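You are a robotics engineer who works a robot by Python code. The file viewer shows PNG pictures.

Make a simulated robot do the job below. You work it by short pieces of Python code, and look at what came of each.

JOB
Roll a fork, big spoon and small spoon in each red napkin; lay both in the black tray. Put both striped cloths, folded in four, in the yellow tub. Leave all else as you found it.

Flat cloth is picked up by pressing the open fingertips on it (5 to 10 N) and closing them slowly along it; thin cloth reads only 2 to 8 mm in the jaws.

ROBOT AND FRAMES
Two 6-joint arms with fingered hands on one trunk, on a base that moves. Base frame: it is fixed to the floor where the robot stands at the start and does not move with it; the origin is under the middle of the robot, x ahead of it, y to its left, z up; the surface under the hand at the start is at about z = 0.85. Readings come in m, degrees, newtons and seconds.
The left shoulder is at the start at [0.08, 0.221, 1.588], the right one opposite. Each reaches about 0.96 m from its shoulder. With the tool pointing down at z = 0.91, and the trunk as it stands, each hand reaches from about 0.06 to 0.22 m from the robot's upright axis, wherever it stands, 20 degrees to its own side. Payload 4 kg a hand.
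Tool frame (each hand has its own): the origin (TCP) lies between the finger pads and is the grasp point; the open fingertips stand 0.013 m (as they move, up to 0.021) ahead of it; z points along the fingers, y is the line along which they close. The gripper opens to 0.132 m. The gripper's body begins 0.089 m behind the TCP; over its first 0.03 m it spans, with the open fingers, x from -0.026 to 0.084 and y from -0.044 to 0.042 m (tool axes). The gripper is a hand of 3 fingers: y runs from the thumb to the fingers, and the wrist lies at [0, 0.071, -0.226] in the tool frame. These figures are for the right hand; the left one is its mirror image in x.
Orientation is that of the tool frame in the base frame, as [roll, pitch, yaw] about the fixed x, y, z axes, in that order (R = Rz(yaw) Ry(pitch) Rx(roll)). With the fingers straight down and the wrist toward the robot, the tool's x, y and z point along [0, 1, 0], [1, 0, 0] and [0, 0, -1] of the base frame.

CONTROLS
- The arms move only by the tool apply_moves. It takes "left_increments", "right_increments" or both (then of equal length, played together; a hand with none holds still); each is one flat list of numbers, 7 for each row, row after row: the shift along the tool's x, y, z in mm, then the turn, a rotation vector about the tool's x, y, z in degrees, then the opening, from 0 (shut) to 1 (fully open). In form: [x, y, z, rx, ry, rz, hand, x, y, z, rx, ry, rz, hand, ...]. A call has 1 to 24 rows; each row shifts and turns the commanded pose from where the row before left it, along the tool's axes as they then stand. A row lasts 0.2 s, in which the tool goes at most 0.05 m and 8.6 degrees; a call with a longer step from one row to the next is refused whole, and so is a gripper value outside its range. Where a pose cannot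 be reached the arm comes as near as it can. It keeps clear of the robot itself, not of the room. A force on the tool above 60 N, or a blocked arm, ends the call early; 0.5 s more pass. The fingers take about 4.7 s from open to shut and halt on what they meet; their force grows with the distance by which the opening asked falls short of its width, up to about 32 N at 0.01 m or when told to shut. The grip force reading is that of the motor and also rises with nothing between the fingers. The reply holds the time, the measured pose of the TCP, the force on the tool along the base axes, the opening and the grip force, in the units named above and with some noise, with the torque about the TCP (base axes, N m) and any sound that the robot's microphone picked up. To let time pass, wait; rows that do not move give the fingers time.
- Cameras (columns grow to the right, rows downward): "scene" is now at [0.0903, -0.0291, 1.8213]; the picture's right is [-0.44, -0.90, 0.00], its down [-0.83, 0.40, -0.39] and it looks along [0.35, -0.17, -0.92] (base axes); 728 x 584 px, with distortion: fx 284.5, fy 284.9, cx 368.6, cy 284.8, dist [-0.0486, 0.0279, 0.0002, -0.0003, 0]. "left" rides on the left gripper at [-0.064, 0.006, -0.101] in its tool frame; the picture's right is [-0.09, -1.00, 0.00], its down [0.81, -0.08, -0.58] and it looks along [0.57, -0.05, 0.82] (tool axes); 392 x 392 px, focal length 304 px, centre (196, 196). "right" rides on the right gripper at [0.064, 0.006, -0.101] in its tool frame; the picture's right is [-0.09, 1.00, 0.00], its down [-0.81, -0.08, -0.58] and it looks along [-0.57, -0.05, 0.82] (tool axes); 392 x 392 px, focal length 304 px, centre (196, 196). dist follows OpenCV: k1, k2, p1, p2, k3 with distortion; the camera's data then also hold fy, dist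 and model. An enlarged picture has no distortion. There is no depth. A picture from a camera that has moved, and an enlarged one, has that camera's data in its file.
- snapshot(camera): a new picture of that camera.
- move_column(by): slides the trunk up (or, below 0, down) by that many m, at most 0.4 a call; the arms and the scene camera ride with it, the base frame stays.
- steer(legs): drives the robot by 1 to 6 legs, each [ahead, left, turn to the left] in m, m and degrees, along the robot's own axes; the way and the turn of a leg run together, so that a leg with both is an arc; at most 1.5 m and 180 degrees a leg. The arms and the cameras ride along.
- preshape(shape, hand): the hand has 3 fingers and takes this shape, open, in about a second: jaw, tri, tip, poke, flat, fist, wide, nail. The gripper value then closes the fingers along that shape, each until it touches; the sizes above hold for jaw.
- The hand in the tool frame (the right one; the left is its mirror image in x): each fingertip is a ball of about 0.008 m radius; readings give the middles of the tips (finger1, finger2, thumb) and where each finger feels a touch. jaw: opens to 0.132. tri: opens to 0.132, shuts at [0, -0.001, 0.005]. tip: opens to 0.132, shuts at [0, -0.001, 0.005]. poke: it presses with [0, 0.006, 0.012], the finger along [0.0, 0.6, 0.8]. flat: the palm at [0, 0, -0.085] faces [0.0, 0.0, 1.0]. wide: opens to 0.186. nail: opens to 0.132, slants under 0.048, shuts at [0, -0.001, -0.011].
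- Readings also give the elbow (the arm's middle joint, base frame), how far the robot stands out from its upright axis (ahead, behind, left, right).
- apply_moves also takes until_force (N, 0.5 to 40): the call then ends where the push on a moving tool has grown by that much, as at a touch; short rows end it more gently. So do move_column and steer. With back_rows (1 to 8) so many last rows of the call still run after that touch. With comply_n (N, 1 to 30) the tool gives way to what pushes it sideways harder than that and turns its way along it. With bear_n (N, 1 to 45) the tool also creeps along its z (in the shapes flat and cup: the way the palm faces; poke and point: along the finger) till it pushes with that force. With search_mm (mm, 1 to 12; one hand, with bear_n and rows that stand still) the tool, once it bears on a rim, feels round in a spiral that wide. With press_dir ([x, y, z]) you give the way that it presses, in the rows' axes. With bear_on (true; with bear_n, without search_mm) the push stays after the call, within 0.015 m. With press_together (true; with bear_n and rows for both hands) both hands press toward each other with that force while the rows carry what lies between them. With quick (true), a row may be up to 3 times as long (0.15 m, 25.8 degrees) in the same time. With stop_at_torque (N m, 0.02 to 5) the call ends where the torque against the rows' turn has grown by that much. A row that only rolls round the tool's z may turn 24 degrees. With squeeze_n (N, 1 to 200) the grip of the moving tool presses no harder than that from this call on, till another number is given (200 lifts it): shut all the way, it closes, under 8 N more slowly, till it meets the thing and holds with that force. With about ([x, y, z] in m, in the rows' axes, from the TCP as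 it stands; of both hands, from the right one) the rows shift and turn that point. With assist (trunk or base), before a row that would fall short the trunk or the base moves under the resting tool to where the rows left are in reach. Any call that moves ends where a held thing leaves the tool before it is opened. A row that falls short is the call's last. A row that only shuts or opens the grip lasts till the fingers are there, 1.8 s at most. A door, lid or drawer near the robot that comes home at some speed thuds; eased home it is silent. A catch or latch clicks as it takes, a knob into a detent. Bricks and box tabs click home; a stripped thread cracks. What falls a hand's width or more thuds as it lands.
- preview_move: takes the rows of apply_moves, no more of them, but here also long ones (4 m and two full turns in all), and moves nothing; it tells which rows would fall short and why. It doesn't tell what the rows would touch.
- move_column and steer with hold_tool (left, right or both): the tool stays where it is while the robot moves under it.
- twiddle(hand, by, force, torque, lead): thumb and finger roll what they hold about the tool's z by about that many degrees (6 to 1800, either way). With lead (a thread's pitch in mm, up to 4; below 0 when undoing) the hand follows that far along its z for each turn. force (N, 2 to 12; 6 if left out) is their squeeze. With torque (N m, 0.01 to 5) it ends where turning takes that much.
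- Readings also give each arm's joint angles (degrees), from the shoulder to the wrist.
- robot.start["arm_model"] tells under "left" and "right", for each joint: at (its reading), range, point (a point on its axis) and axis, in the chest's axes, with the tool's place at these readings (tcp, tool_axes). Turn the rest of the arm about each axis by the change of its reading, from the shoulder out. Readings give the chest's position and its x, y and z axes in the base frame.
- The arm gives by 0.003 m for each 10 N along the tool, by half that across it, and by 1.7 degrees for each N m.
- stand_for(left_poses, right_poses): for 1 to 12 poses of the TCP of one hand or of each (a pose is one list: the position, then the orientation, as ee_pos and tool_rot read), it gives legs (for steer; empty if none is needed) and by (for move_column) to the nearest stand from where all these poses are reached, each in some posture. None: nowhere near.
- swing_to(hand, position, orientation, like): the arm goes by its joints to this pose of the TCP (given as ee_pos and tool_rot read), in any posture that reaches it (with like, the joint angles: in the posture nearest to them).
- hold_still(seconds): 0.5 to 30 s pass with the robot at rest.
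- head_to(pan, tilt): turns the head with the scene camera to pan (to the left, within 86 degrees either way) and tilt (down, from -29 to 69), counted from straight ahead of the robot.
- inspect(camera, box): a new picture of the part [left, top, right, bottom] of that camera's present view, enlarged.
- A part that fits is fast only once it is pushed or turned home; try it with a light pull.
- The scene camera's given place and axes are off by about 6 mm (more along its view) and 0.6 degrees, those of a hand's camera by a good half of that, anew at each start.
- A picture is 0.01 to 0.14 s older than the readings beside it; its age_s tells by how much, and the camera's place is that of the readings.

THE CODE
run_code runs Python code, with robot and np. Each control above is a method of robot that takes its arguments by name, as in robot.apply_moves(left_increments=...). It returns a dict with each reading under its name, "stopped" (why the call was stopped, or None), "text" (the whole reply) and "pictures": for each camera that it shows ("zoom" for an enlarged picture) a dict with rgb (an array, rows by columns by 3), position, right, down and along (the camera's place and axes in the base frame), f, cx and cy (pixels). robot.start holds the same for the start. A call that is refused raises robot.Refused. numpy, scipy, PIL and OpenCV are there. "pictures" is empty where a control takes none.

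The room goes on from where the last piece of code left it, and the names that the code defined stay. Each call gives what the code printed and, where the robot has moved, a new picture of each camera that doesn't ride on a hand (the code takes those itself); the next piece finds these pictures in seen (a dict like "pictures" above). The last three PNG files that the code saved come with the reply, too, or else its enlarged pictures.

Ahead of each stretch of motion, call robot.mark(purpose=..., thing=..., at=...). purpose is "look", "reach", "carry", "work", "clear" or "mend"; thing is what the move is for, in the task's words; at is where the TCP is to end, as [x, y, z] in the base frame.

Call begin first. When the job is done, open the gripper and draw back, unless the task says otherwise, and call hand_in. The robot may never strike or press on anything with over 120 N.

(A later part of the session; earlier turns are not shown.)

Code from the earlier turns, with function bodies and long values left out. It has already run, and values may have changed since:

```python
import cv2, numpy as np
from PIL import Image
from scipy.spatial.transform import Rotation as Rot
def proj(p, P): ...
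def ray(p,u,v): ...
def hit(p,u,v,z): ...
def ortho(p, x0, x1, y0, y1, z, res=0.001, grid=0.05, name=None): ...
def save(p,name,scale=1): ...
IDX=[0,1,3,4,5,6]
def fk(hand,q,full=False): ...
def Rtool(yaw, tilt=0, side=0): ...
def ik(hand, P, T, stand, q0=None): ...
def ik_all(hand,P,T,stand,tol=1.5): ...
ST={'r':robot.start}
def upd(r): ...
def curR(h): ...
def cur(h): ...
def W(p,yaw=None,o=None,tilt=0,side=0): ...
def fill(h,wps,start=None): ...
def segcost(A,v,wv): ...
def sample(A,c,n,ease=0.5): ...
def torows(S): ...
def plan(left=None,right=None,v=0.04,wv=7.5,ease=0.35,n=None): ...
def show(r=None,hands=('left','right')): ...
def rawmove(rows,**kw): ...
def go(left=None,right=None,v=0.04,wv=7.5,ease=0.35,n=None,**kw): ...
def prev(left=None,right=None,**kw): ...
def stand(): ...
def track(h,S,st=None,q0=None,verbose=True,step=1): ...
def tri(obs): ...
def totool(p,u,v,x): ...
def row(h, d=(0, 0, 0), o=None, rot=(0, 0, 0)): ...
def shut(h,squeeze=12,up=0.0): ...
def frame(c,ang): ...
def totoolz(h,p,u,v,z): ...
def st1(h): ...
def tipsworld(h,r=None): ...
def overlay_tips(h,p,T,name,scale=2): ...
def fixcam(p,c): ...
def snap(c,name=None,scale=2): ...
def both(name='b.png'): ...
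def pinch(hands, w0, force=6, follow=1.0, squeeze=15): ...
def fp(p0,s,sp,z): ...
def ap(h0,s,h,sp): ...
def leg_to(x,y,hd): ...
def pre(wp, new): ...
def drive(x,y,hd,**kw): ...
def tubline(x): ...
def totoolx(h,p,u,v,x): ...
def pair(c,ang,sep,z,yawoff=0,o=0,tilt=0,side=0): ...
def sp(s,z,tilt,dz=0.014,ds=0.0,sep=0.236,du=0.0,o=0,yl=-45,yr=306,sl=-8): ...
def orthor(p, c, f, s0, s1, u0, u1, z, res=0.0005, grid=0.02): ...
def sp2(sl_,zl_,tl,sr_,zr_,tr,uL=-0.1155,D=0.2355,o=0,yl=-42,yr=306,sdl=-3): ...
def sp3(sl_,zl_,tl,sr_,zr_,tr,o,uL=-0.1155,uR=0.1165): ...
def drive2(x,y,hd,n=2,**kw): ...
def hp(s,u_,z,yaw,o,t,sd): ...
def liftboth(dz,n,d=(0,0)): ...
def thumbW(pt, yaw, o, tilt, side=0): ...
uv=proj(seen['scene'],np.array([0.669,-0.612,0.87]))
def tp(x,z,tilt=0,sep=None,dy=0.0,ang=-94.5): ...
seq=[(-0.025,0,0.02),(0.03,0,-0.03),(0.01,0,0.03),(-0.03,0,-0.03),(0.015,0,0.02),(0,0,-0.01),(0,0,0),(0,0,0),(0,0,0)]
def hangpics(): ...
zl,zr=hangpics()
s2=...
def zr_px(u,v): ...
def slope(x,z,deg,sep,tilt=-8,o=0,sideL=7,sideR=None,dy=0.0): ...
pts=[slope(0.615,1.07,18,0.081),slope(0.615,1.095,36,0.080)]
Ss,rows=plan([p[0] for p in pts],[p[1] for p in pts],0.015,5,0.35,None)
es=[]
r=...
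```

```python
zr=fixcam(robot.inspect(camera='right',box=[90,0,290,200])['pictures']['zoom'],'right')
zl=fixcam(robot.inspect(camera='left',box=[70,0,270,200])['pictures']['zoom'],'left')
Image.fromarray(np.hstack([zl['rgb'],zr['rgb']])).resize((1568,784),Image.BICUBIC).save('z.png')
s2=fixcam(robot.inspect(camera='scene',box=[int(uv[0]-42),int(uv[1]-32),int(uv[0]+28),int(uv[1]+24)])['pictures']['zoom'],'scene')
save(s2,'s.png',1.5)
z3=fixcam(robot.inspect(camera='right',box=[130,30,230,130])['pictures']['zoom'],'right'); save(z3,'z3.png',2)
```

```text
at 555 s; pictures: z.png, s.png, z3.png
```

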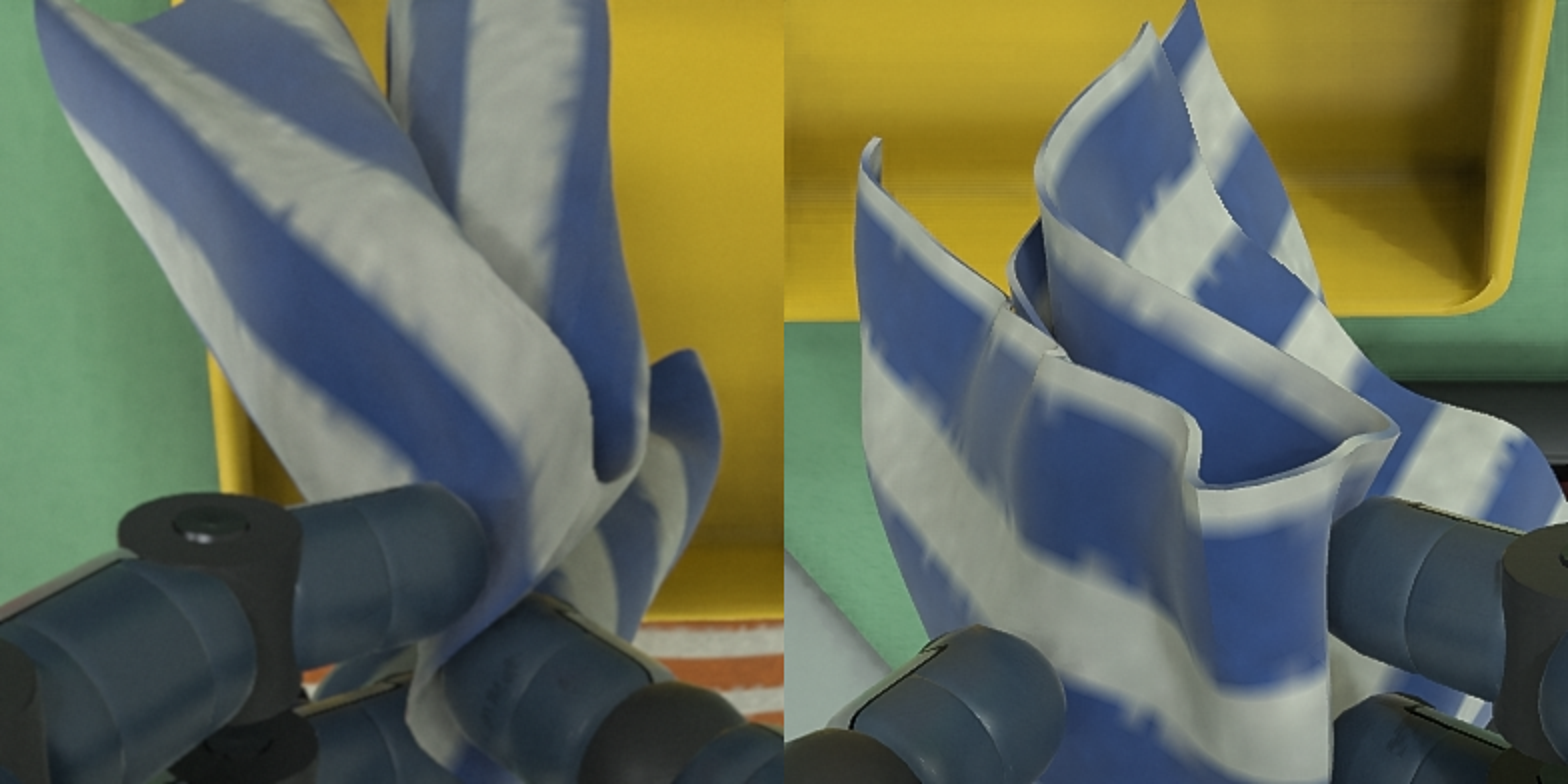

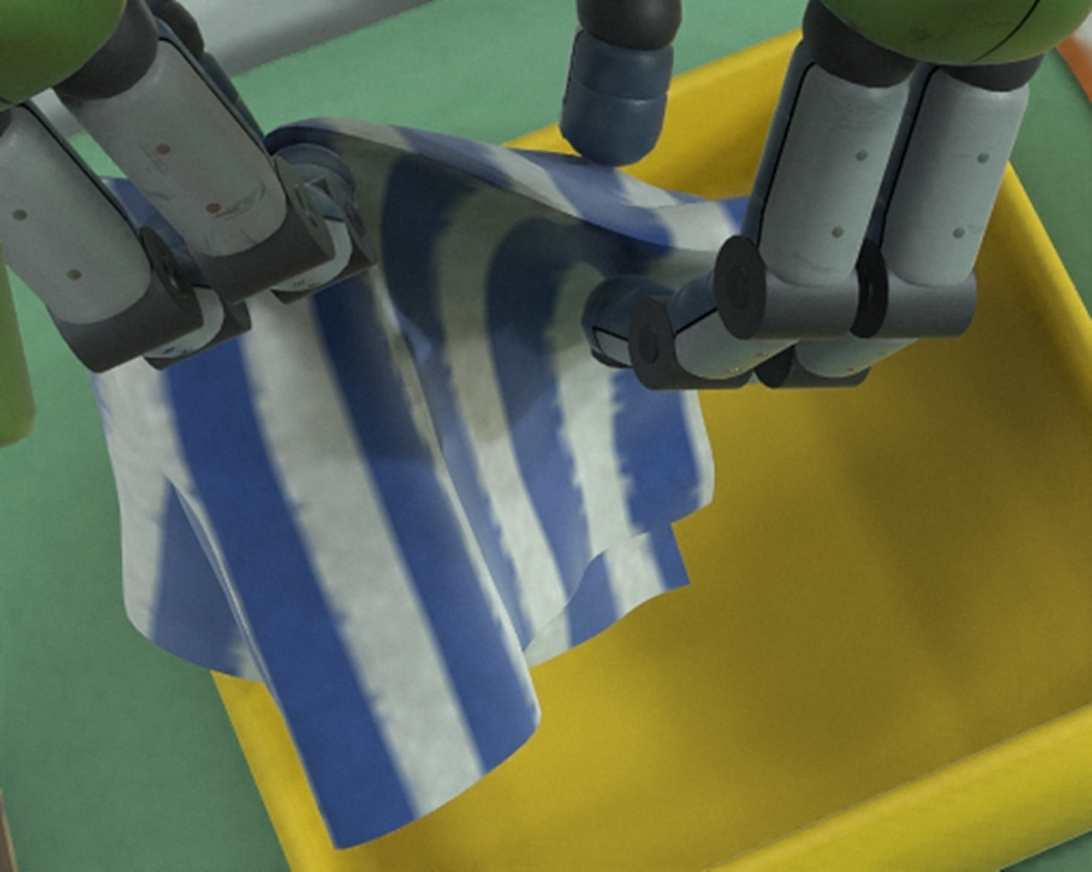

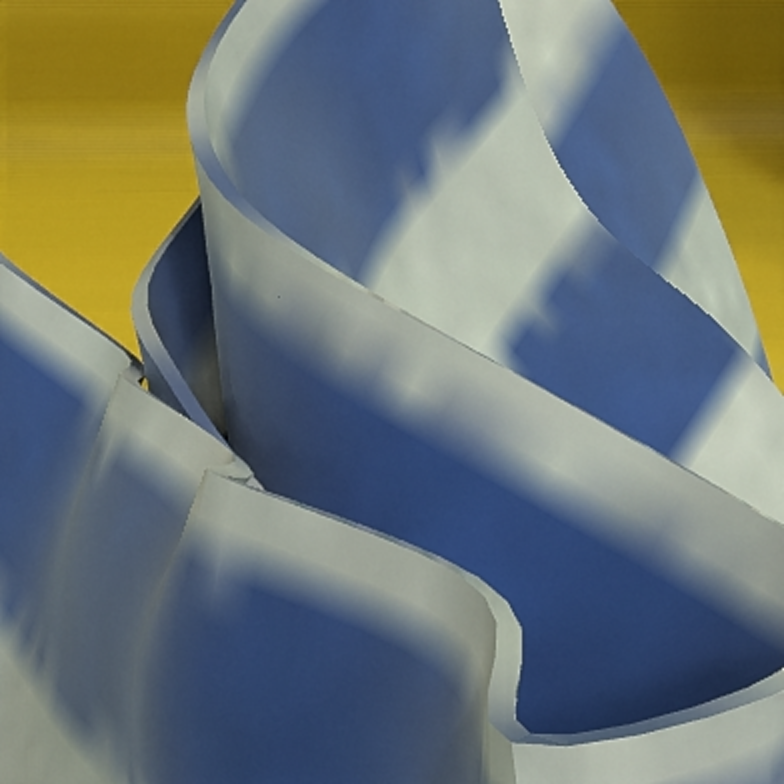

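```python
cl=cur('left').copy(); cr=cur('right').copy()
Lw=[W((0.612,-0.56,1.098),-92,0,-8,7),W((0.56,-0.52,1.115),-30,0,-6,0),W((0.51,-0.50,1.125),35,0,0,-18),W((0.50,-0.50,1.125),85.5,0,5,-38)]
Rw=[W((0.612,-0.675,1.075),264,0.35,-8,-38),W((0.57,-0.75,1.06),264,0.6,-5,-45),W((0.52,-0.75,1.04),265,0.7,0,-50),W((0.50,-0.70,1.04),265,0.75,0,-52)]
Ss,rows=plan(Lw,Rw,0.035,8,0.2,None)
es=[]
for h in Ss:
    e,Q=track(h,Ss[h],verbose=False); es.append(e); print(h,e,len(Q)); print(np.round(Q[::4]))
```

```text
left 175.23213449376735 32
[[ -18.   21.    0.  107.   -8.  -80. -162.]
 [ -19.   19.    0.  110.  -15.  -83. -156.]
 [ -23.   20.    0.  110.  -34.  -94. -139.]
 [ -26.   26.    0.  104.  -52. -115. -121.]
 [ -26.   21.    0.  107.  -59. -115. -109.]
 [ -19.   11.    0.  118.  -42. -115.  -86.]
 [  -5.   -2.    0.  126.   10. -115.  -30.]
 [   1.   -2.    0.  124.   45. -115.   10.]]
right 4.687561502032462e-10 32
[[ -10.   13.    0.  101.   21.  -60. -159.]
 [  -1.   14.    0.  104.   31.  -66. -165.]
 [   6.   12.    0.  104.   38.  -68. -169.]
 [  10.   10.    0.  105.   43.  -70. -171.]
 [  11.    8.    0.  106.   45.  -72. -171.]
 [  13.    5.    0.  106.   48.  -74. -171.]
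 [  13.    3.    0.  108.   49.  -74. -171.]
 [  10.    1.    0.  110.   48.  -72. -169.]]
at 555 s; pictures: none, as the robot has not moved
```

```python
def chk(h,wp,q0,st=None):
    q,e=ik(h,wp[:3],Rtool(*wp[3:6]),st or stand(),q0); return np.round(q[IDX]),round(e,1)
q0=[-10,15,0,100,30,-90,15]
for cz in (1.4647,1.56):
    st=(*stand()[:3],cz)
    print('chest',cz)
    for (x,y,z) in ((0.5,-0.5,1.10),(0.6,-0.55,1.10),(0.55,-0.55,1.03),(0.62,-0.555,0.95),(0.725,-0.565,0.88),(0.615,-0.555,0.88)):
        for t in (5,20,35):
            print((x,y,z),t,[chk('left',W((x,y,z),85.5,0,t,sd),q0,st) for sd in (-38,-20)])
```

```text
chest 1.4647
(0.5, -0.5, 1.1) 5 [(array([   4.,   -1.,  120.,   55., -115.,   23.]), np.float64(108.6)), (array([  -4.,   -3.,  126.,   36., -115.,   25.]), np.float64(121.8))]
(0.5, -0.5, 1.1) 20 [(array([   3.,   -3.,  124.,   44., -115.,    8.]), np.float64(80.2)), (array([  -5.,   -4.,  130.,   27., -115.,   15.]), np.float64(86.6))]
(0.5, -0.5, 1.1) 35 [(array([   4.,   -4.,  127.,   38., -115.,   -4.]), np.float64(47.9)), (array([  -6.,   -5.,  133.,   21., -115.,    8.]), np.float64(49.2))]
(0.6, -0.55, 1.1) 5 [(array([  -1.,   19.,   96.,   55., -115.,   23.]), np.float64(90.0)), (array([  -6.,   18.,  101.,   40., -115.,   28.]), np.float64(107.5))]
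(0.6, -0.55, 1.1) 20 [(array([  -1.,   16.,  102.,   45., -115.,    9.]), np.float64(64.0)), (array([  -8.,   15.,  107.,   29., -115.,   17.]), np.float64(75.2))]
(0.6, -0.55, 1.1) 35 [(array([  -2.,   14.,  106.,   37., -115.,   -1.]), np.float64(33.4)), (array([ -10.,   13.,  112.,   21., -115.,   10.]), np.float64(39.7))]
(0.55, -0.55, 1.03) 5 [(array([  -2.,   11.,   98.,   49., -115.,   16.]), np.float64(74.5)), (array([  -9.,   10.,  103.,   34., -115.,   23.]), np.float64(87.7))]
(0.55, -0.55, 1.03) 20 [(array([  -2.,    8.,  103.,   40., -115.,    4.]), np.float64(45.9)), (array([ -10.,    8.,  108.,   26., -115.,   15.]), np.float64(53.8))]
(0.55, -0.55, 1.03) 35 [(array([  -3.,    7.,  107.,   34., -115.,   -5.]), np.float64(14.0)), (array([ -12.,    6.,  113.,   19., -115.,    9.]), np.float64(17.6))]
(0.62, -0.555, 0.95) 5 [(array([  -2.,   49.,   24.,   33., -115.,  -13.]), np.float64(21.5)), (array([  -8.,   54.,   21.,   22., -115.,    1.]), np.float64(30.2))]
(0.62, -0.555, 0.95) 20 [(array([  -2.,   26.,   69.,   33., -115.,   -8.]), np.float64(4.1)), (array([  -9.,   24.,   76.,   21., -115.,    6.]), np.float64(10.7))]
(0.62, -0.555, 0.95) 35 [(array([  -2.,   18.,   81.,   30., -107.,  -14.]), np.float64(0.0)), (array([ -10.,   16.,   88.,   17., -107.,    3.]), np.float64(0.0))]
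(0.725, -0.565, 0.88) 5 [(array([ -3.,  53.,  12.,  30., -90., -14.]), np.float64(53.4)), (array([ -7.,  55.,  12.,  20., -90.,  -2.]), np.float64(45.0))]
(0.725, -0.565, 0.88) 20 [(array([ -2.,  52.,  12.,  29., -83., -22.]), np.float64(26.0)), (array([ -7.,  54.,  12.,  18., -83.,  -6.]), np.float64(12.6))]
(0.725, -0.565, 0.88) 35 [(array([ -2.,  51.,  12.,  30., -75., -32.]), np.float64(1.1)), (array([ -8.,  37.,  42.,  16., -85.,  -6.]), np.float64(0.0))]
(0.615, -0.555, 0.88) 5 [(array([  -2.,   43.,   27.,   31., -108.,  -14.]), np.float64(0.0)), (array([  -8.,   39.,   41.,   22., -113.,    3.]), np.float64(0.0))]
(0.615, -0.555, 0.88) 20 [(array([  -2.,   27.,   56.,   31., -106.,  -15.]), np.float64(0.0)), (array([  -9.,   25.,   65.,   19., -108.,    2.]), np.float64(0.0))]
(0.615, -0.555, 0.88) 35 [(array([ -2.,  18.,  69.,  29., -97., -20.]), np.float64(0.0)), (array([-10.,  15.,  78.,  16., -97.,  -1.]), np.float64(0.0))]
chest 1.56
(0.5, -0.5, 1.1) 5 [(array([   3.,   -0.,  107.,   44., -115.,    9.]), np.float64(82.2)), (array([  -5.,   -1.,  113.,   29., -115.,   16.]), np.float64(89.5))]
(0.5, -0.5, 1.1) 20 [(array([   3.,   -2.,  111.,   37., -115.,   -3.]), np.float64(50.6)), (array([  -6.,   -3.,  117.,   23., -115.,    9.]), np.float64(52.9))]
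(0.5, -0.5, 1.1) 35 [(array([   4.,   -3.,  114.,   33., -115.,  -12.]), np.float64(16.6)), (array([  -6.,   -4.,  120.,   18., -115.,    3.]), np.float64(14.8))]
(0.6, -0.55, 1.1) 5 [(array([  -1.,   21.,   79.,   45., -115.,    8.]), np.float64(61.4)), (array([  -7.,   21.,   85.,   31., -115.,   17.]), np.float64(72.9))]
(0.6, -0.55, 1.1) 20 [(array([  -2.,   18.,   87.,   38., -115.,   -1.]), np.float64(32.5)), (array([  -9.,   17.,   93.,   24., -115.,   10.]), np.float64(39.6))]
(0.6, -0.55, 1.1) 35 [(array([  -2.,   16.,   93.,   32., -115.,   -9.]), np.float64(0.4)), (array([ -10.,   15.,   99.,   18., -115.,    6.]), np.float64(3.8))]
(0.55, -0.55, 1.03) 5 [(array([  -2.,   16.,   77.,   40., -115.,    2.]), np.float64(41.5)), (array([  -9.,   15.,   83.,   28., -115.,   14.]), np.float64(50.1))]
(0.55, -0.55, 1.03) 20 [(array([  -2.,   13.,   85.,   34., -115.,   -6.]), np.float64(11.4)), (array([ -10.,   12.,   92.,   22., -115.,    9.]), np.float64(16.1))]
(0.55, -0.55, 1.03) 35 [(array([  -3.,    7.,   93.,   30., -108.,  -13.]), np.float64(0.0)), (array([ -11.,    6.,   99.,   17., -108.,    5.]), np.float64(0.0))]
(0.62, -0.555, 0.95) 5 [(array([ -2.,  48.,  12.,  30., -98., -19.]), np.float64(7.4)), (array([  -8.,   44.,   25.,   21., -104.,   -1.]), np.float64(0.0))]
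(0.62, -0.555, 0.95) 20 [(array([  -2.,   30.,   46.,   30., -101.,  -18.]), np.float64(0.0)), (array([  -9.,   27.,   57.,   19., -103.,    0.]), np.float64(0.0))]
(0.62, -0.555, 0.95) 35 [(array([ -2.,  20.,  62.,  29., -92., -22.]), np.float64(0.0)), (array([-10.,  16.,  72.,  16., -92.,  -2.]), np.float64(0.0))]
(0.725, -0.565, 0.88) 5 [(array([ -4.,  46.,  12.,  30., -76., -15.]), np.float64(88.7)), (array([ -8.,  48.,  12.,  19., -76.,  -3.]), np.float64(79.1))]
(0.725, -0.565, 0.88) 20 [(array([ -4.,  45.,  12.,  28., -69., -22.]), np.float64(63.9)), (array([ -8.,  47.,  12.,  18., -68.,  -7.]), np.float64(49.9))]
(0.725, -0.565, 0.88) 35 [(array([ -4.,  43.,  12.,  29., -60., -31.]), np.float64(42.6)), (array([ -9.,  45.,  12.,  17., -58., -11.]), np.float64(24.0))]
(0.615, -0.555, 0.88) 5 [(array([ -3.,  43.,  12.,  30., -87., -20.]), np.float64(32.0)), (array([ -8.,  45.,  12.,  20., -87.,  -5.]), np.float64(20.4))]
(0.615, -0.555, 0.88) 20 [(array([ -2.,  42.,  12.,  30., -79., -29.]), np.float64(5.8)), (array([ -9.,  32.,  37.,  18., -88.,  -5.]), np.float64(0.0))]
(0.615, -0.555, 0.88) 35 [(array([ -2.,  25.,  42.,  29., -79., -30.]), np.float64(0.0)), (array([-10.,  19.,  56.,  16., -79.,  -6.]), np.float64(0.0))]
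at 555 s; pictures: none, as the robot has not moved
```

```python
def toW(p,Rm,o=0,near=0):
    M=Rm@np.diag([1,-1,-1]); yaw,a,b=Rot.from_matrix(M).as_euler('ZXY',degrees=True)
    yaw+=360*round((near-yaw)/360)
    return W(p,yaw,o,-a,-b)
ax=np.array([np.cos(np.radians(85.5)),np.sin(np.radians(85.5)),0])
def RL(phi,tau): return Rot.from_rotvec(ax*np.radians(phi)).as_matrix()@Rtool(-4.5,tau,0)
for cz in (1.4647,1.54):
    st=(*stand()[:3],cz); print('chest',cz)
    for p in ((0.62,-0.53,1.08),(0.70,-0.55,1.06),(0.78,-0.565,1.03),(0.72,-0.56,0.94),(0.625,-0.555,0.895)):
        for tau in (40,60,80):
            out=[]
            for phi in (-20,0,20,45,70):
                q,e=ik('left',p,RL(phi,tau),st,[10,20,0,80,60,-90,-30]); out.append('%d:%4.0f(%4.0f)'%(phi,e,q[5]))
            print(p,tau,out)
```

```text
chest 1.4647
(0.62, -0.53, 1.08) 40 ['-20:   0(-104)', '0:  14(-115)', '20:  45(-115)', '45:   9(-115)', '70:  78(-115)']
(0.62, -0.53, 1.08) 60 ['-20:   0( -97)', '0:   0(-113)', '20:  30(-115)', '45:   4(-114)', '70:  59(-115)']
(0.62, -0.53, 1.08) 80 ['-20:   0( -92)', '0:   0(-105)', '20:   2(-115)', '45:  16(-112)', '70:  36(-115)']
(0.7, -0.55, 1.06) 40 ['-20:   0( -94)', '0:   0(-107)', '20:   3(-100)', '45:  58(-110)', '70: 110(-115)']
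(0.7, -0.55, 1.06) 60 ['-20:   0( -87)', '0:   0(-100)', '20:   0( -97)', '45:  44(-109)', '70:  85(-115)']
(0.7, -0.55, 1.06) 80 ['-20:   0( -82)', '0:   0( -92)', '20:   3( -94)', '45:  31(-106)', '70:  55(-115)']
(0.78, -0.565, 1.03) 40 ['-20:   0( -79)', '0:  10( -77)', '20:  54( -86)', '45: 109( -97)', '70: 161(-109)']
(0.78, -0.565, 1.03) 60 ['-20:   0( -70)', '0:  16( -72)', '20:  51( -83)', '45:  95( -96)', '70: 135(-107)']
(0.78, -0.565, 1.03) 80 ['-20:  14( -60)', '0:  32( -70)', '20:  53( -80)', '45:  81( -92)', '70: 105(-103)']
(0.72, -0.56, 0.94) 40 ['-20:   0( -73)', '0:   0( -79)', '20:  39( -82)', '45:  94( -93)', '70: 147(-105)']
(0.72, -0.56, 0.94) 60 ['-20:   0( -65)', '0:   6( -67)', '20:  40( -79)', '45:  84( -91)', '70: 125(-103)']
(0.72, -0.56, 0.94) 80 ['-20:  11( -55)', '0:  27( -66)', '20:  47( -76)', '45:  75( -89)', '70: 100( -99)']
(0.625, -0.555, 0.895) 40 ['-20:   0( -75)', '0:   0( -90)', '20:   1( -86)', '45:  57( -97)', '70: 111(-108)']
(0.625, -0.555, 0.895) 60 ['-20:   0( -68)', '0:   0( -83)', '20:   5( -82)', '45:  49( -94)', '70:  92(-106)']
(0.625, -0.555, 0.895) 80 ['-20:   0( -65)', '0:   0( -73)', '20:  16( -79)', '45:  44( -91)', '70:  71(-103)']
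chest 1.54
(0.62, -0.53, 1.08) 40 ['-20:   0( -93)', '0:   0(-109)', '20:   7(-115)', '45:  23(-112)', '70:  78(-115)']
(0.62, -0.53, 1.08) 60 ['-20:   0( -86)', '0:   0(-102)', '20:   0(-112)', '45:  13(-110)', '70:  57(-115)']
(0.62, -0.53, 1.08) 80 ['-20:   0( -83)', '0:   0( -96)', '20:   0(-106)', '45:   5(-108)', '70:  31(-115)']
(0.7, -0.55, 1.06) 40 ['-20:   0( -83)', '0:   0( -95)', '20:  17( -90)', '45:  72(-101)', '70: 125(-112)']
(0.7, -0.55, 1.06) 60 ['-20:   0( -76)', '0:   0( -88)', '20:  17( -87)', '45:  61( -99)', '70: 103(-111)']
(0.7, -0.55, 1.06) 80 ['-20:   0( -71)', '0:   2( -74)', '20:  23( -84)', '45:  51( -97)', '70:  77(-107)']
(0.78, -0.565, 1.03) 40 ['-20:   0( -65)', '0:  26( -67)', '20:  69( -77)', '45: 124( -89)', '70: 176(-100)']
(0.78, -0.565, 1.03) 60 ['-20:   5( -50)', '0:  35( -63)', '20:  69( -74)', '45: 112( -87)', '70: 153( -98)']
(0.78, -0.565, 1.03) 80 ['-20:  37( -50)', '0:  54( -61)', '20:  74( -72)', '45: 101( -84)', '70: 126( -94)']
(0.72, -0.56, 0.94) 40 ['-20:   0( -58)', '0:  18( -61)', '20:  61( -72)', '45: 115( -84)', '70: 168( -95)']
(0.72, -0.56, 0.94) 60 ['-20:   4( -42)', '0:  31( -56)', '20:  63( -68)', '45: 107( -82)', '70: 148( -93)']
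(0.72, -0.56, 0.94) 80 ['-20:  40( -45)', '0:  54( -55)', '20:  73( -66)', '45: 100( -79)', '70: 126( -90)']
(0.625, -0.555, 0.895) 40 ['-20:   0( -61)', '0:   0( -74)', '20:  26( -74)', '45:  81( -86)', '70: 135( -97)']
(0.625, -0.555, 0.895) 60 ['-20:   0( -53)', '0:   0( -58)', '20:  32( -70)', '45:  75( -83)', '70: 118( -96)']
(0.625, -0.555, 0.895) 80 ['-20:  15( -47)', '0:  28( -57)', '20:  46( -68)', '45:  73( -81)', '70: 100( -92)']
at 555 s; pictures: none, as the robot has not moved
```

```python
Lw=[W((0.62,-0.56,1.098),-88,0,-6,8),W((0.63,-0.565,1.10),-60,0,0,14),W((0.635,-0.58,1.10),-30,0,5,19),W((0.64,-0.595,1.10),-4.5,0,8,22)]
Rw=[W((0.612,-0.675,1.075),262,0.35,-8,-38),W((0.565,-0.725,1.04),240,0.55,-6,-50),W((0.515,-0.68,1.01),205,0.7,-3,-65),W((0.52,-0.605,0.995),175.5,0.8,0,-75)]
Ss,rows=plan(Lw,Rw,0.035,7.5,0.3,None)
es=[]
for h in Ss:
    e,Q=track(h,Ss[h],verbose=False); es.append(e); print(h,e,len(Q)); print(np.round(Q[::3]))
r=robot.preview_move(left_increments=[round(float(x),4) for x in rows['left'].ravel()],right_increments=[round(float(x),4) for x in rows['right'].ravel()]); print(r['text'][:600])
```

```text
left 2.2664195208756183e-11 18
[[ -18.   21.    0.  107.   -8.  -80. -162.]
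 [ -18.   22.    0.  106.  -13.  -84. -154.]
 [ -19.   25.    0.  102.  -22.  -90. -135.]
 [ -21.   27.    0.  100.  -30.  -97. -115.]
 [ -23.   28.    0.   97.  -37. -105.  -97.]
 [ -25.   30.    0.   93.  -41. -111.  -82.]]
right 1.368844050295914e-11 18
[[ -10.   13.    0.  101.   21.  -60. -159.]
 [  -3.   13.    0.  106.   26.  -64. -160.]
 [   2.    1.    0.  112.   24.  -54. -150.]
 [  -7.  -15.    0.  118.   -7.  -35. -108.]
 [ -31.  -18.    0.  114.  -64.  -52.  -39.]
 [ -47.   -9.    0.  101.  -76.  -80.  -17.]]
every row is in reach
left fingertips at the last pose, as now bent (base frame): [[0.629, -0.603, 1.093], [0.652, -0.602, 1.102], [0.641, -0.591, 1.098]]
right fingertips at the last pose, as now bent (base frame): [[0.524, -0.583, 0.982], [0.53, -0.584, 1.006], [0.522, -0.626, 0.994]]
at 555 s; pictures: scene
```

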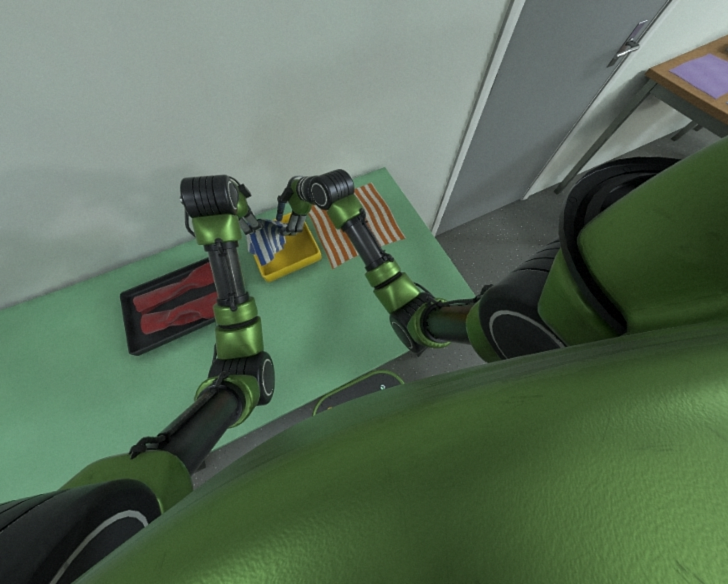

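```python
robot.mark(purpose='mend',thing='blue striped cloth: reach for the crease ends',at=[0.52,-0.605,0.995])
r=rawmove(rows); show(r)
robot.hold_still(seconds=0.8)
L,R=both('x.png')
uv2=proj(seen['scene'],np.array([0.61,-0.60,1.02]))
s=fixcam(robot.inspect(camera='scene',box=[int(uv2[0]-50),int(uv2[1]-40),int(uv2[0]+50),int(uv2[1]+40)])['pictures']['zoom'],'scene')
save(s,'s.png',1)
```

```text
t 558.6 stopped: None | base [-0.0065, -0.5621, -5.0] chest z 1.4647
  left [ 0.6399 -0.5943  1.1004] [-4.6  8.  22.1] w 0.0034 g 14.8 F [-0.1, 0.0, 0.1] q [-26.2, 30.6, 0.0, 93.0, -42.3, -114.9, -75.5]
  right [ 0.5197 -0.6043  0.9954] [175.6  -0.1 -74.9] w 0.106 g 0.0 F [-0.5, -3.7, 1.4] q [-53.2, -1.2, 0.0, 91.9, -78.7, -93.7, -9.8]
at 560 s; pictures: scene, x.png, s.png
```

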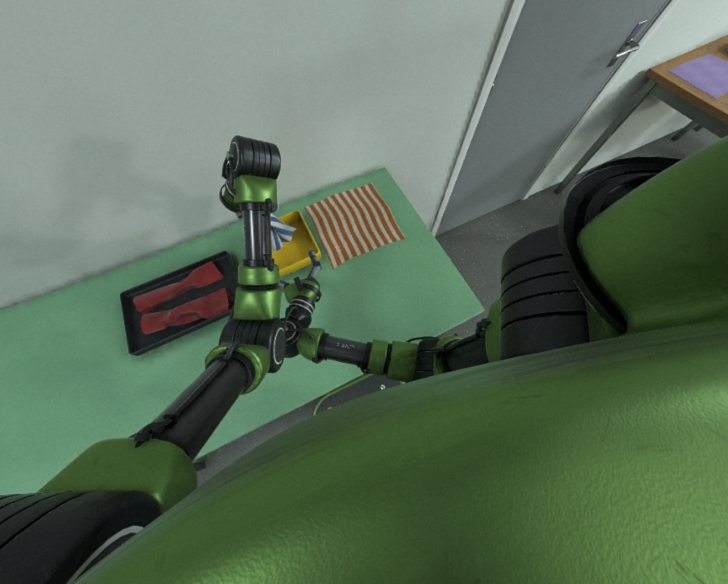

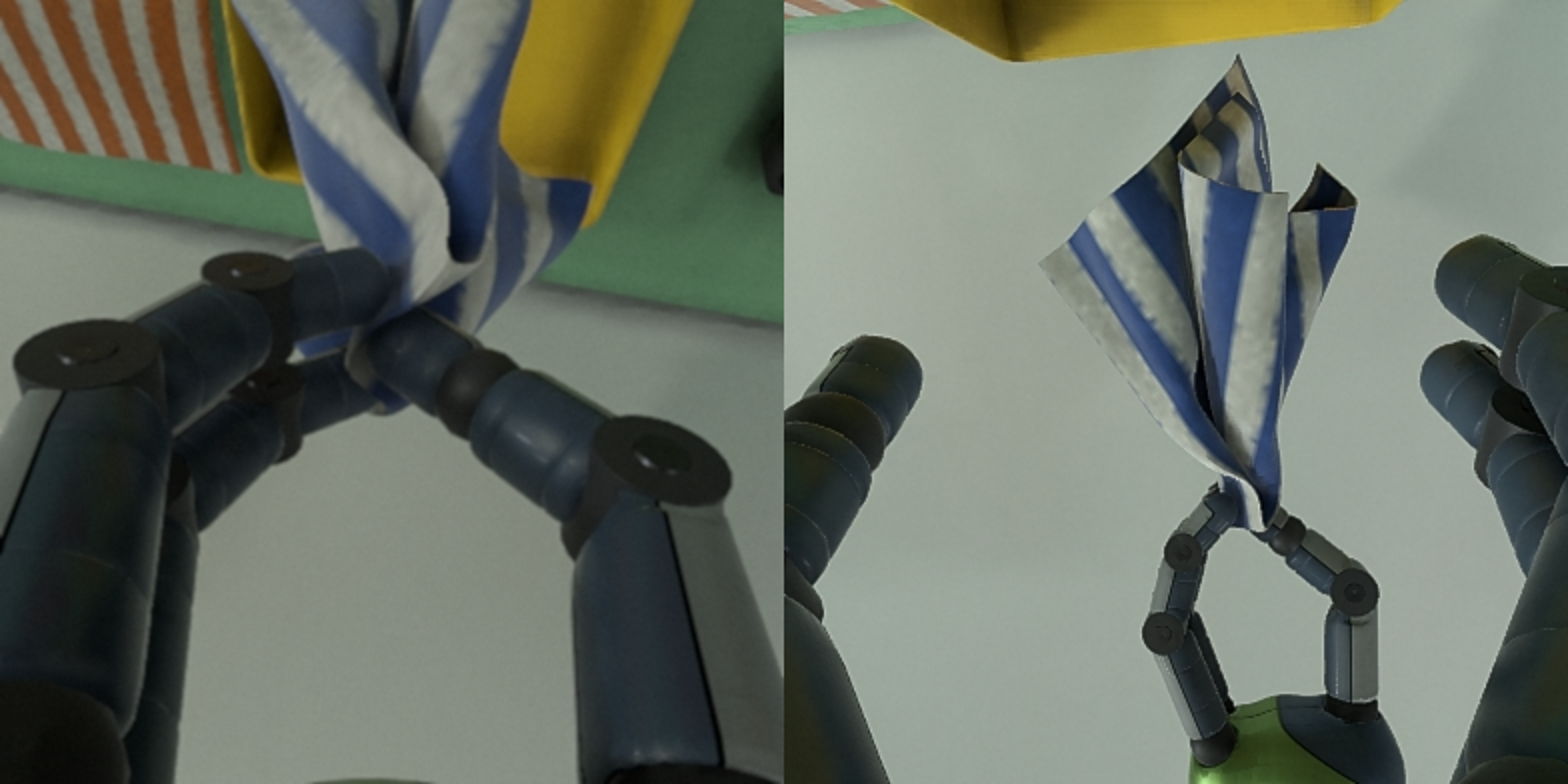

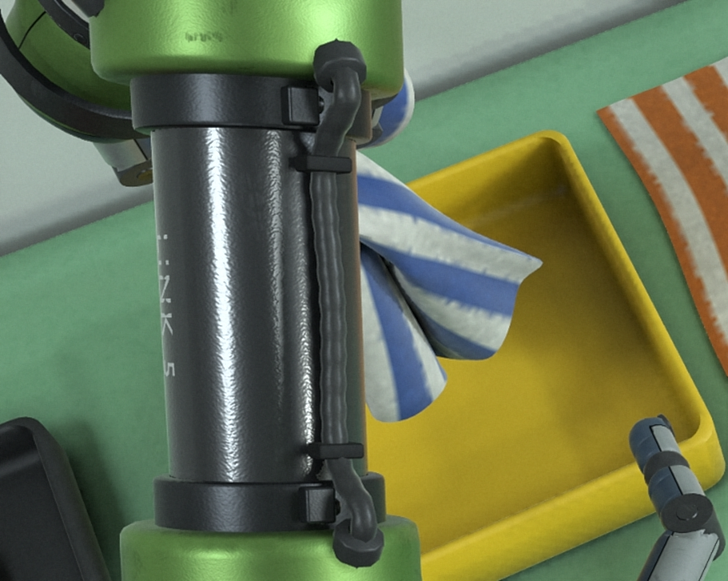

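```python
zr=fixcam(robot.inspect(camera='right',box=[110,15,310,215])['pictures']['zoom'],'right'); save(zr,'z.png',2.5)
print('top crease',tri([(R,128,131),(s,541,264)]))
print('top wave',tri([(R,170,95),(s,485,358)]))
print('bottom inner',tri([(R,199,77),(s,446,385)]))
print('bottom white',tri([(R,240,96),(s,385,420)]))
print('left pinch',proj(R,cur('left')[:3]),proj(s,cur('left')[:3]))
```

```text
top crease (array([ 0.6162, -0.6634,  0.9847]), [array([-5.9, -0.2]), array([-10. ,   1.1])])
top wave (array([ 0.6001, -0.6262,  0.9634]), [array([-4.1, -0. ]), array([-6.1,  1.5])])
bottom inner (array([ 0.602 , -0.6072,  0.9548]), [array([-3.4,  0.1]), array([-4.7,  1.7])])
bottom white (array([ 0.5905, -0.5812,  0.9674]), [array([ 1. , -0.1]), array([ 1.2, -0.6])])
left pinch [229.4773 254.3781] [253.8475 116.1368]
at 560 s; pictures: z.png
```

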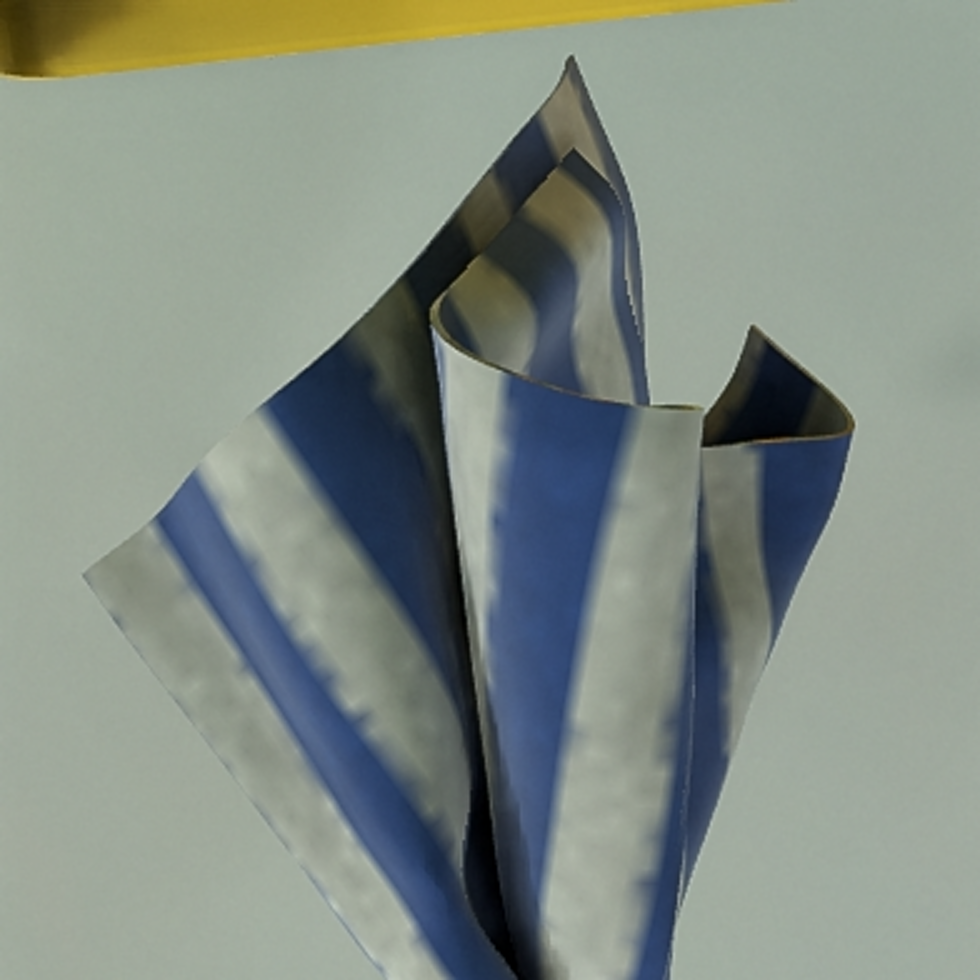

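```python
robot.mark(purpose='mend',thing='blue striped cloth: take both crease ends',at=[0.622,-0.613,0.997])
r=go(right=[W((0.58,-0.612,0.999),175.5,0.82,0,-75),W((0.622,-0.614,0.997),175.5,0.74,0,-75)],v=0.02); show(r)
L,R=both('x.png')
s=fixcam(robot.inspect(camera='scene',box=[int(uv2[0]-50),int(uv2[1]-40),int(uv2[0]+50),int(uv2[1]+40)])['pictures']['zoom'],'scene')
save(s,'s.png',1)
```

```text
t 562.0 stopped: None | base [-0.0065, -0.5622, -5.0] chest z 1.4647
  left [ 0.6398 -0.5951  1.1005] [-4.7  8.  22.1] w 0.0034 g 15.0 F [-0.6, 0.1, -0.2] q [-26.3, 30.6, 0.0, 93.0, -42.3, -114.9, -75.5]
  right [ 0.622  -0.6145  0.9963] [175.2  -0.1 -74.8] w 0.0945 g 0.1 F [-0.9, -2.2, 2.0] q [-42.4, 9.7, 0.0, 79.1, -78.6, -83.2, -10.0]
at 562 s; pictures: scene, x.png, s.png
```

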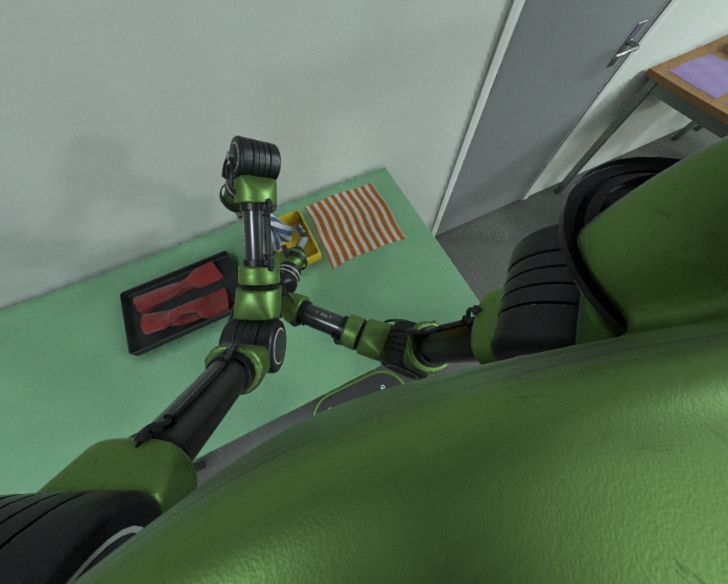

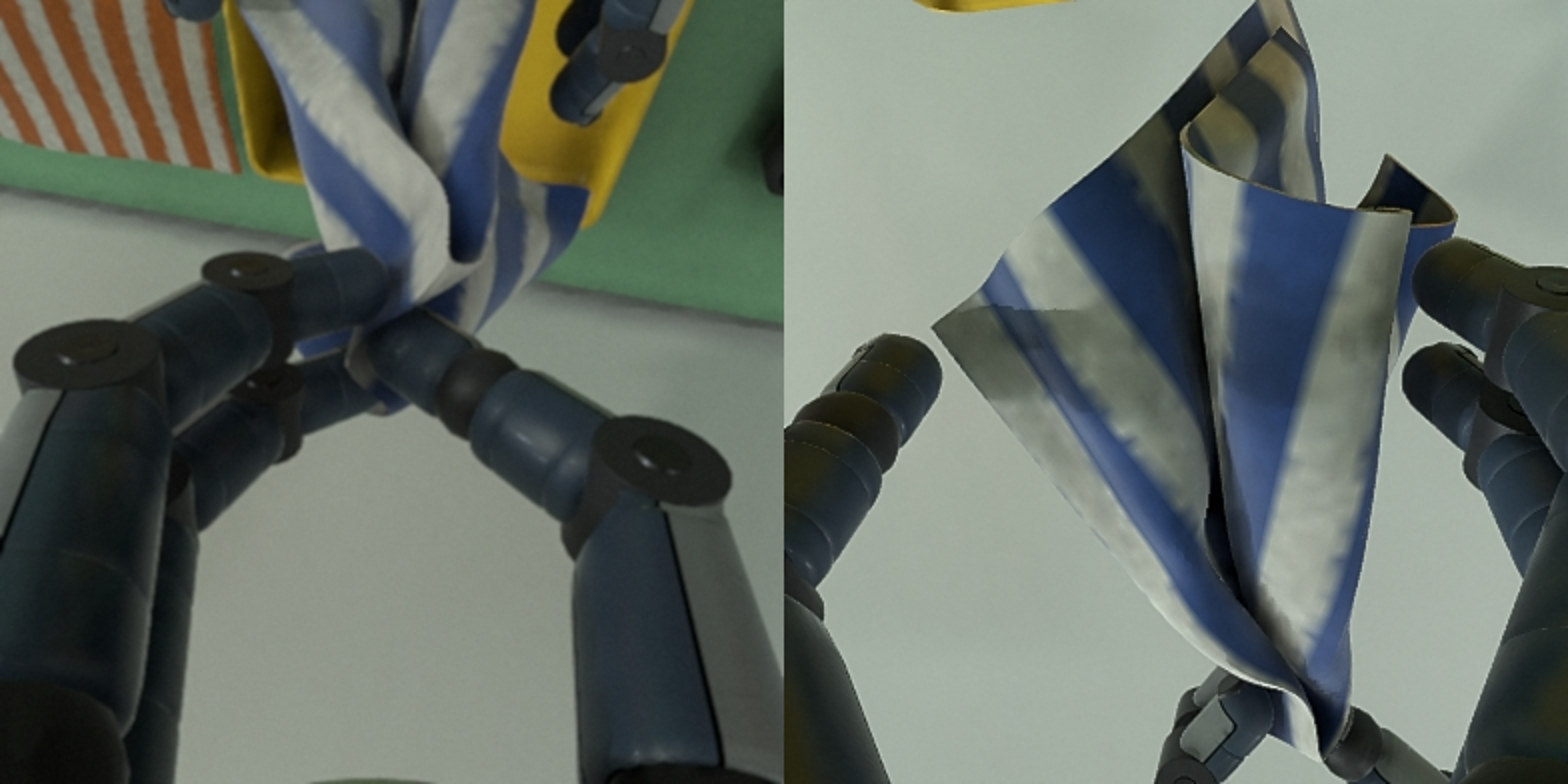

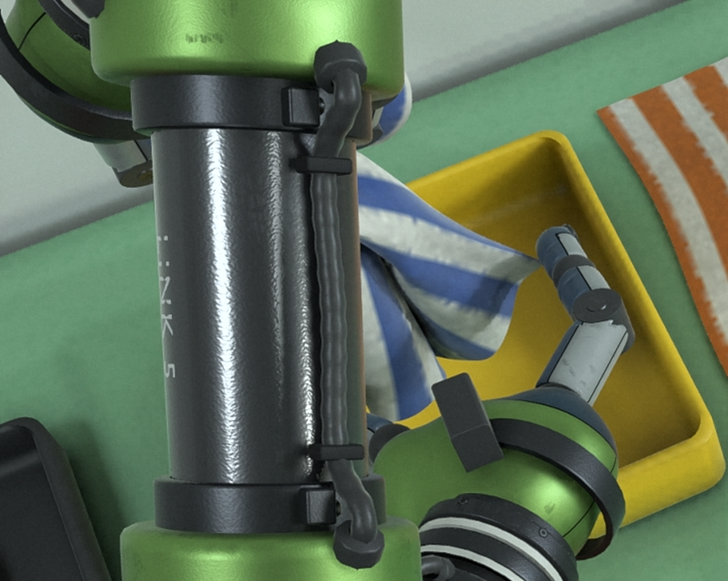

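```python
P={'top crease':((83,575),(932,327)),'bot crease':((702,408),(1411,211)),'L3 wave':((432,320),(1182,137)),'L3 corner':((575,150),(1282,28)),'A':((752,325),(1388,154)),'L4 wave':((853,430),(1457,220)),'top b/w':((263,408),(1047,210)),'top w/b':((155,520),(980,290))}
for k,(a,b) in P.items():
    X,res=tri([(zr,a[0]/2.5,a[1]/2.5),(R,(b[0]-784)/2,b[1]/2)]); print(k,np.round(X,4),res)
c=cur('right'); Rm=curR('right')
for t in ST['r']['right_fingertips']: print(np.round(c[:3]+Rm@np.array(t),4))
```

```text
top crease [ 0.6274 -0.6642  0.987 ] [array([-0.5, -0.8]), array([0.5, 0.7])]
bot crease [ 0.608  -0.5731  0.9699] [array([ 0.2, -1.1]), array([-0.3,  1.2])]
L3 wave [ 0.5868 -0.6047  0.957 ] [array([-0.2,  0. ]), array([ 0.3, -0.1])]
L3 corner [ 0.6684 -0.5876  0.9326] [array([-0.6, -0.4]), array([0.5, 0.4])]
A [ 0.7022 -0.5567  0.9614] [array([-0. ,  0.1]), array([-0. , -0.1])]
L4 wave [ 0.689  -0.5407  0.9802] [array([ 0.1, -0.4]), array([-0.1,  0.3])]
top b/w [ 0.6103 -0.6301  0.9651] [array([-0.2, -1. ]), array([0.2, 1. ])]
top w/b [ 0.626  -0.6514  0.9798] [array([-0.4, -0.7]), array([0.4, 0.6])]
[ 0.6286 -0.5601  0.9836]
[ 0.6347 -0.5593  1.0062]
[ 0.6219 -0.6713  0.9947]
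at 562 s; pictures: none, as the robot has not moved
```

```python
r=go(right=[W((0.631,-0.619,0.998),191,0.76,0,-75),W((0.630,-0.614,0.998),191,0.56,0,-75),W((0.615,-0.607,0.997),186,0.30,0,-75)],v=0.008,n=14); show(r)
L,R=both('x.png')
s=fixcam(robot.inspect(camera='scene',box=[int(uv2[0]-50),int(uv2[1]-40),int(uv2[0]+50),int(uv2[1]+40)])['pictures']['zoom'],'scene')
save(s,'s.png',1)
```

```text
t 565.6 stopped: None | base [-0.0065, -0.5622, -5.0] chest z 1.4647
  left [ 0.6398 -0.5952  1.1004] [-4.7  8.  22.1] w 0.0034 g 14.9 F [-0.4, 0.0, -0.1] q [-26.3, 30.6, 0.0, 93.0, -42.3, -114.9, -75.5]
  right [ 0.6152 -0.6067  0.9978] [186.2   0.1 -75. ] w 0.0254 g 1.3 F [-0.7, -3.1, 1.7] q [-40.3, 3.9, 0.0, 86.4, -77.8, -70.7, -14.0]
at 566 s; pictures: scene, x.png, s.png
```

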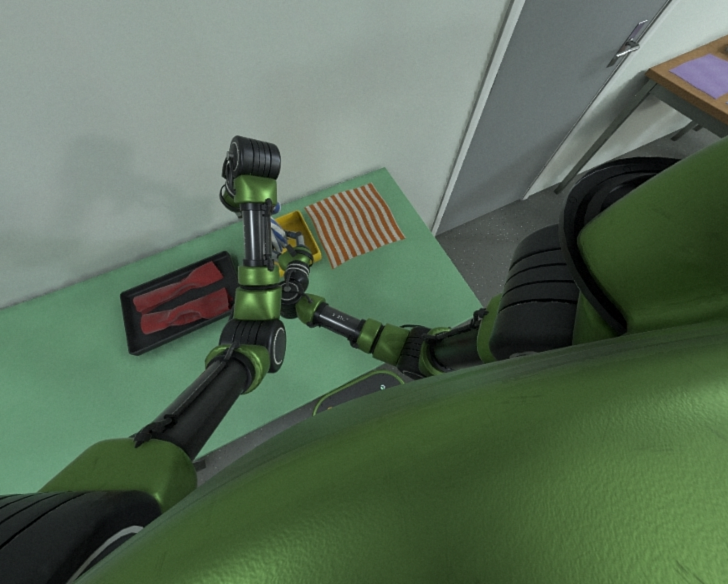

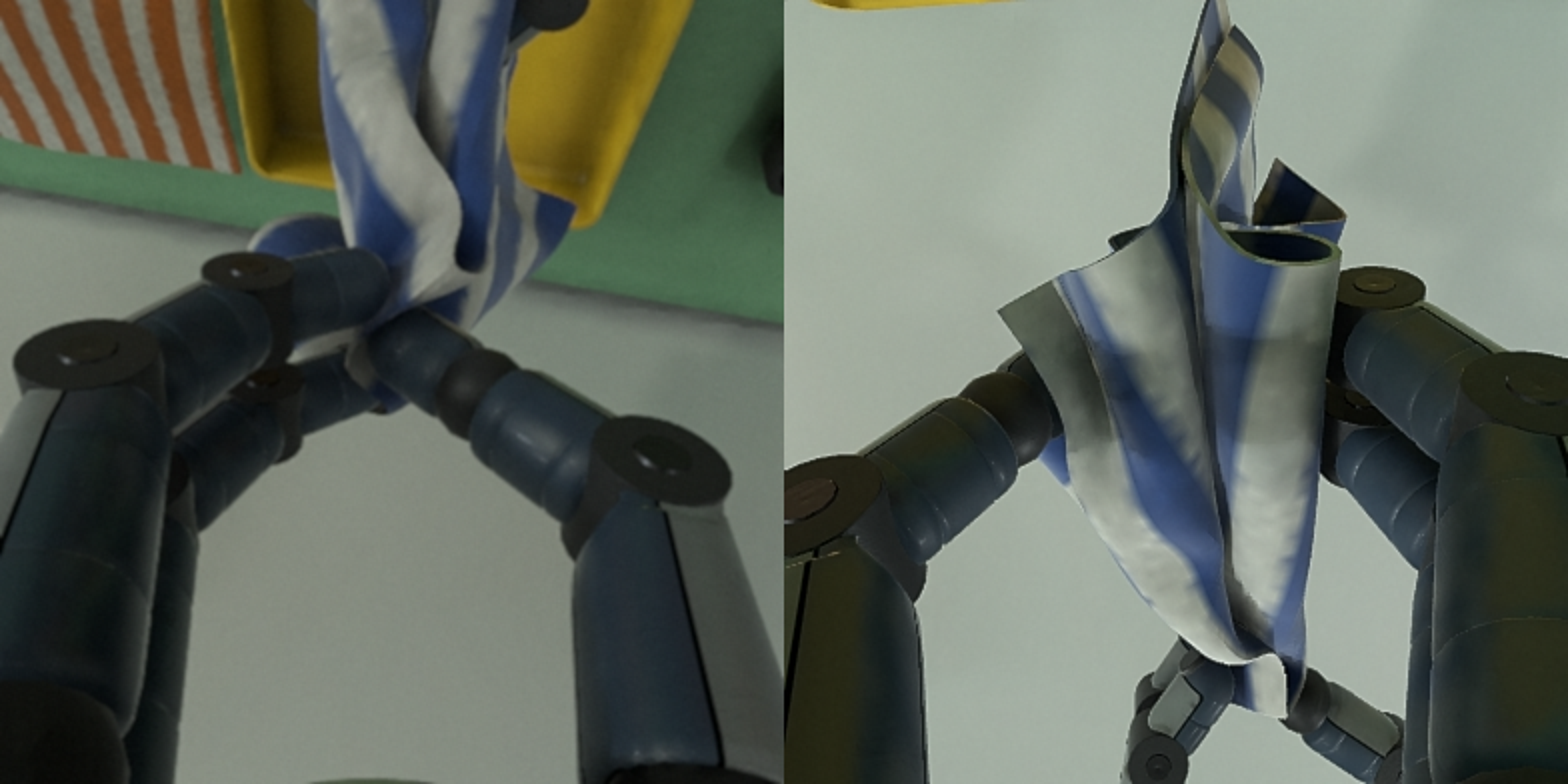

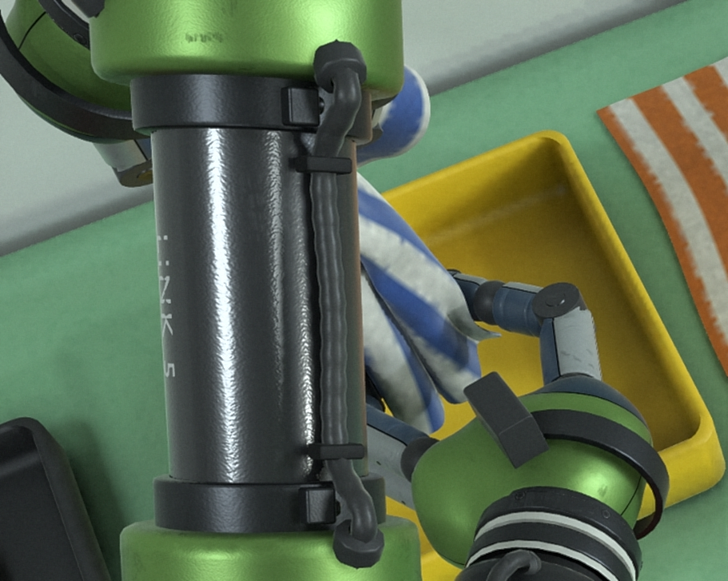

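```python
r=go(right=[W((0.592,-0.605,1.003),183,0.17,0,-78)],v=0.005); show(r); st1('right')
L,R=both('x.png')
zr=fixcam(robot.inspect(camera='right',box=[100,0,320,220])['pictures']['zoom'],'right'); save(zr,'z.png',2)
s=fixcam(robot.inspect(camera='scene',box=[int(uv2[0]-50),int(uv2[1]-40),int(uv2[0]+50),int(uv2[1]+40)])['pictures']['zoom'],'scene')
save(s,'s.png',1)
```

```text
t 567.5 stopped: None | base [-0.0065, -0.5622, -5.0] chest z 1.4647
  left [ 0.6398 -0.5952  1.1004] [-4.7  8.  22.1] w 0.0034 g 14.9 F [-0.3, -0.1, 0.0] q [-26.2, 30.6, 0.0, 92.9, -42.3, -114.9, -75.5]
  right [ 0.592  -0.6051  1.0023] [182.9  -0.  -78.3] w 0.0158 g 2.1 F [-0.4, -3.5, 1.7] q [-44.0, 2.5, 0.0, 86.7, -81.1, -76.8, -8.8]
[0.592, -0.6051, 1.0023] w 0.0158 g 2.1 F [-0.4, -3.5, 1.7] touch None tips [[0.012, 0.0129, 0.002], [-0.0118, 0.0135, 0.0041], [0.0008, -0.0109, 0.0023]]
at 569 s; pictures: scene, x.png, z.png, s.png
```

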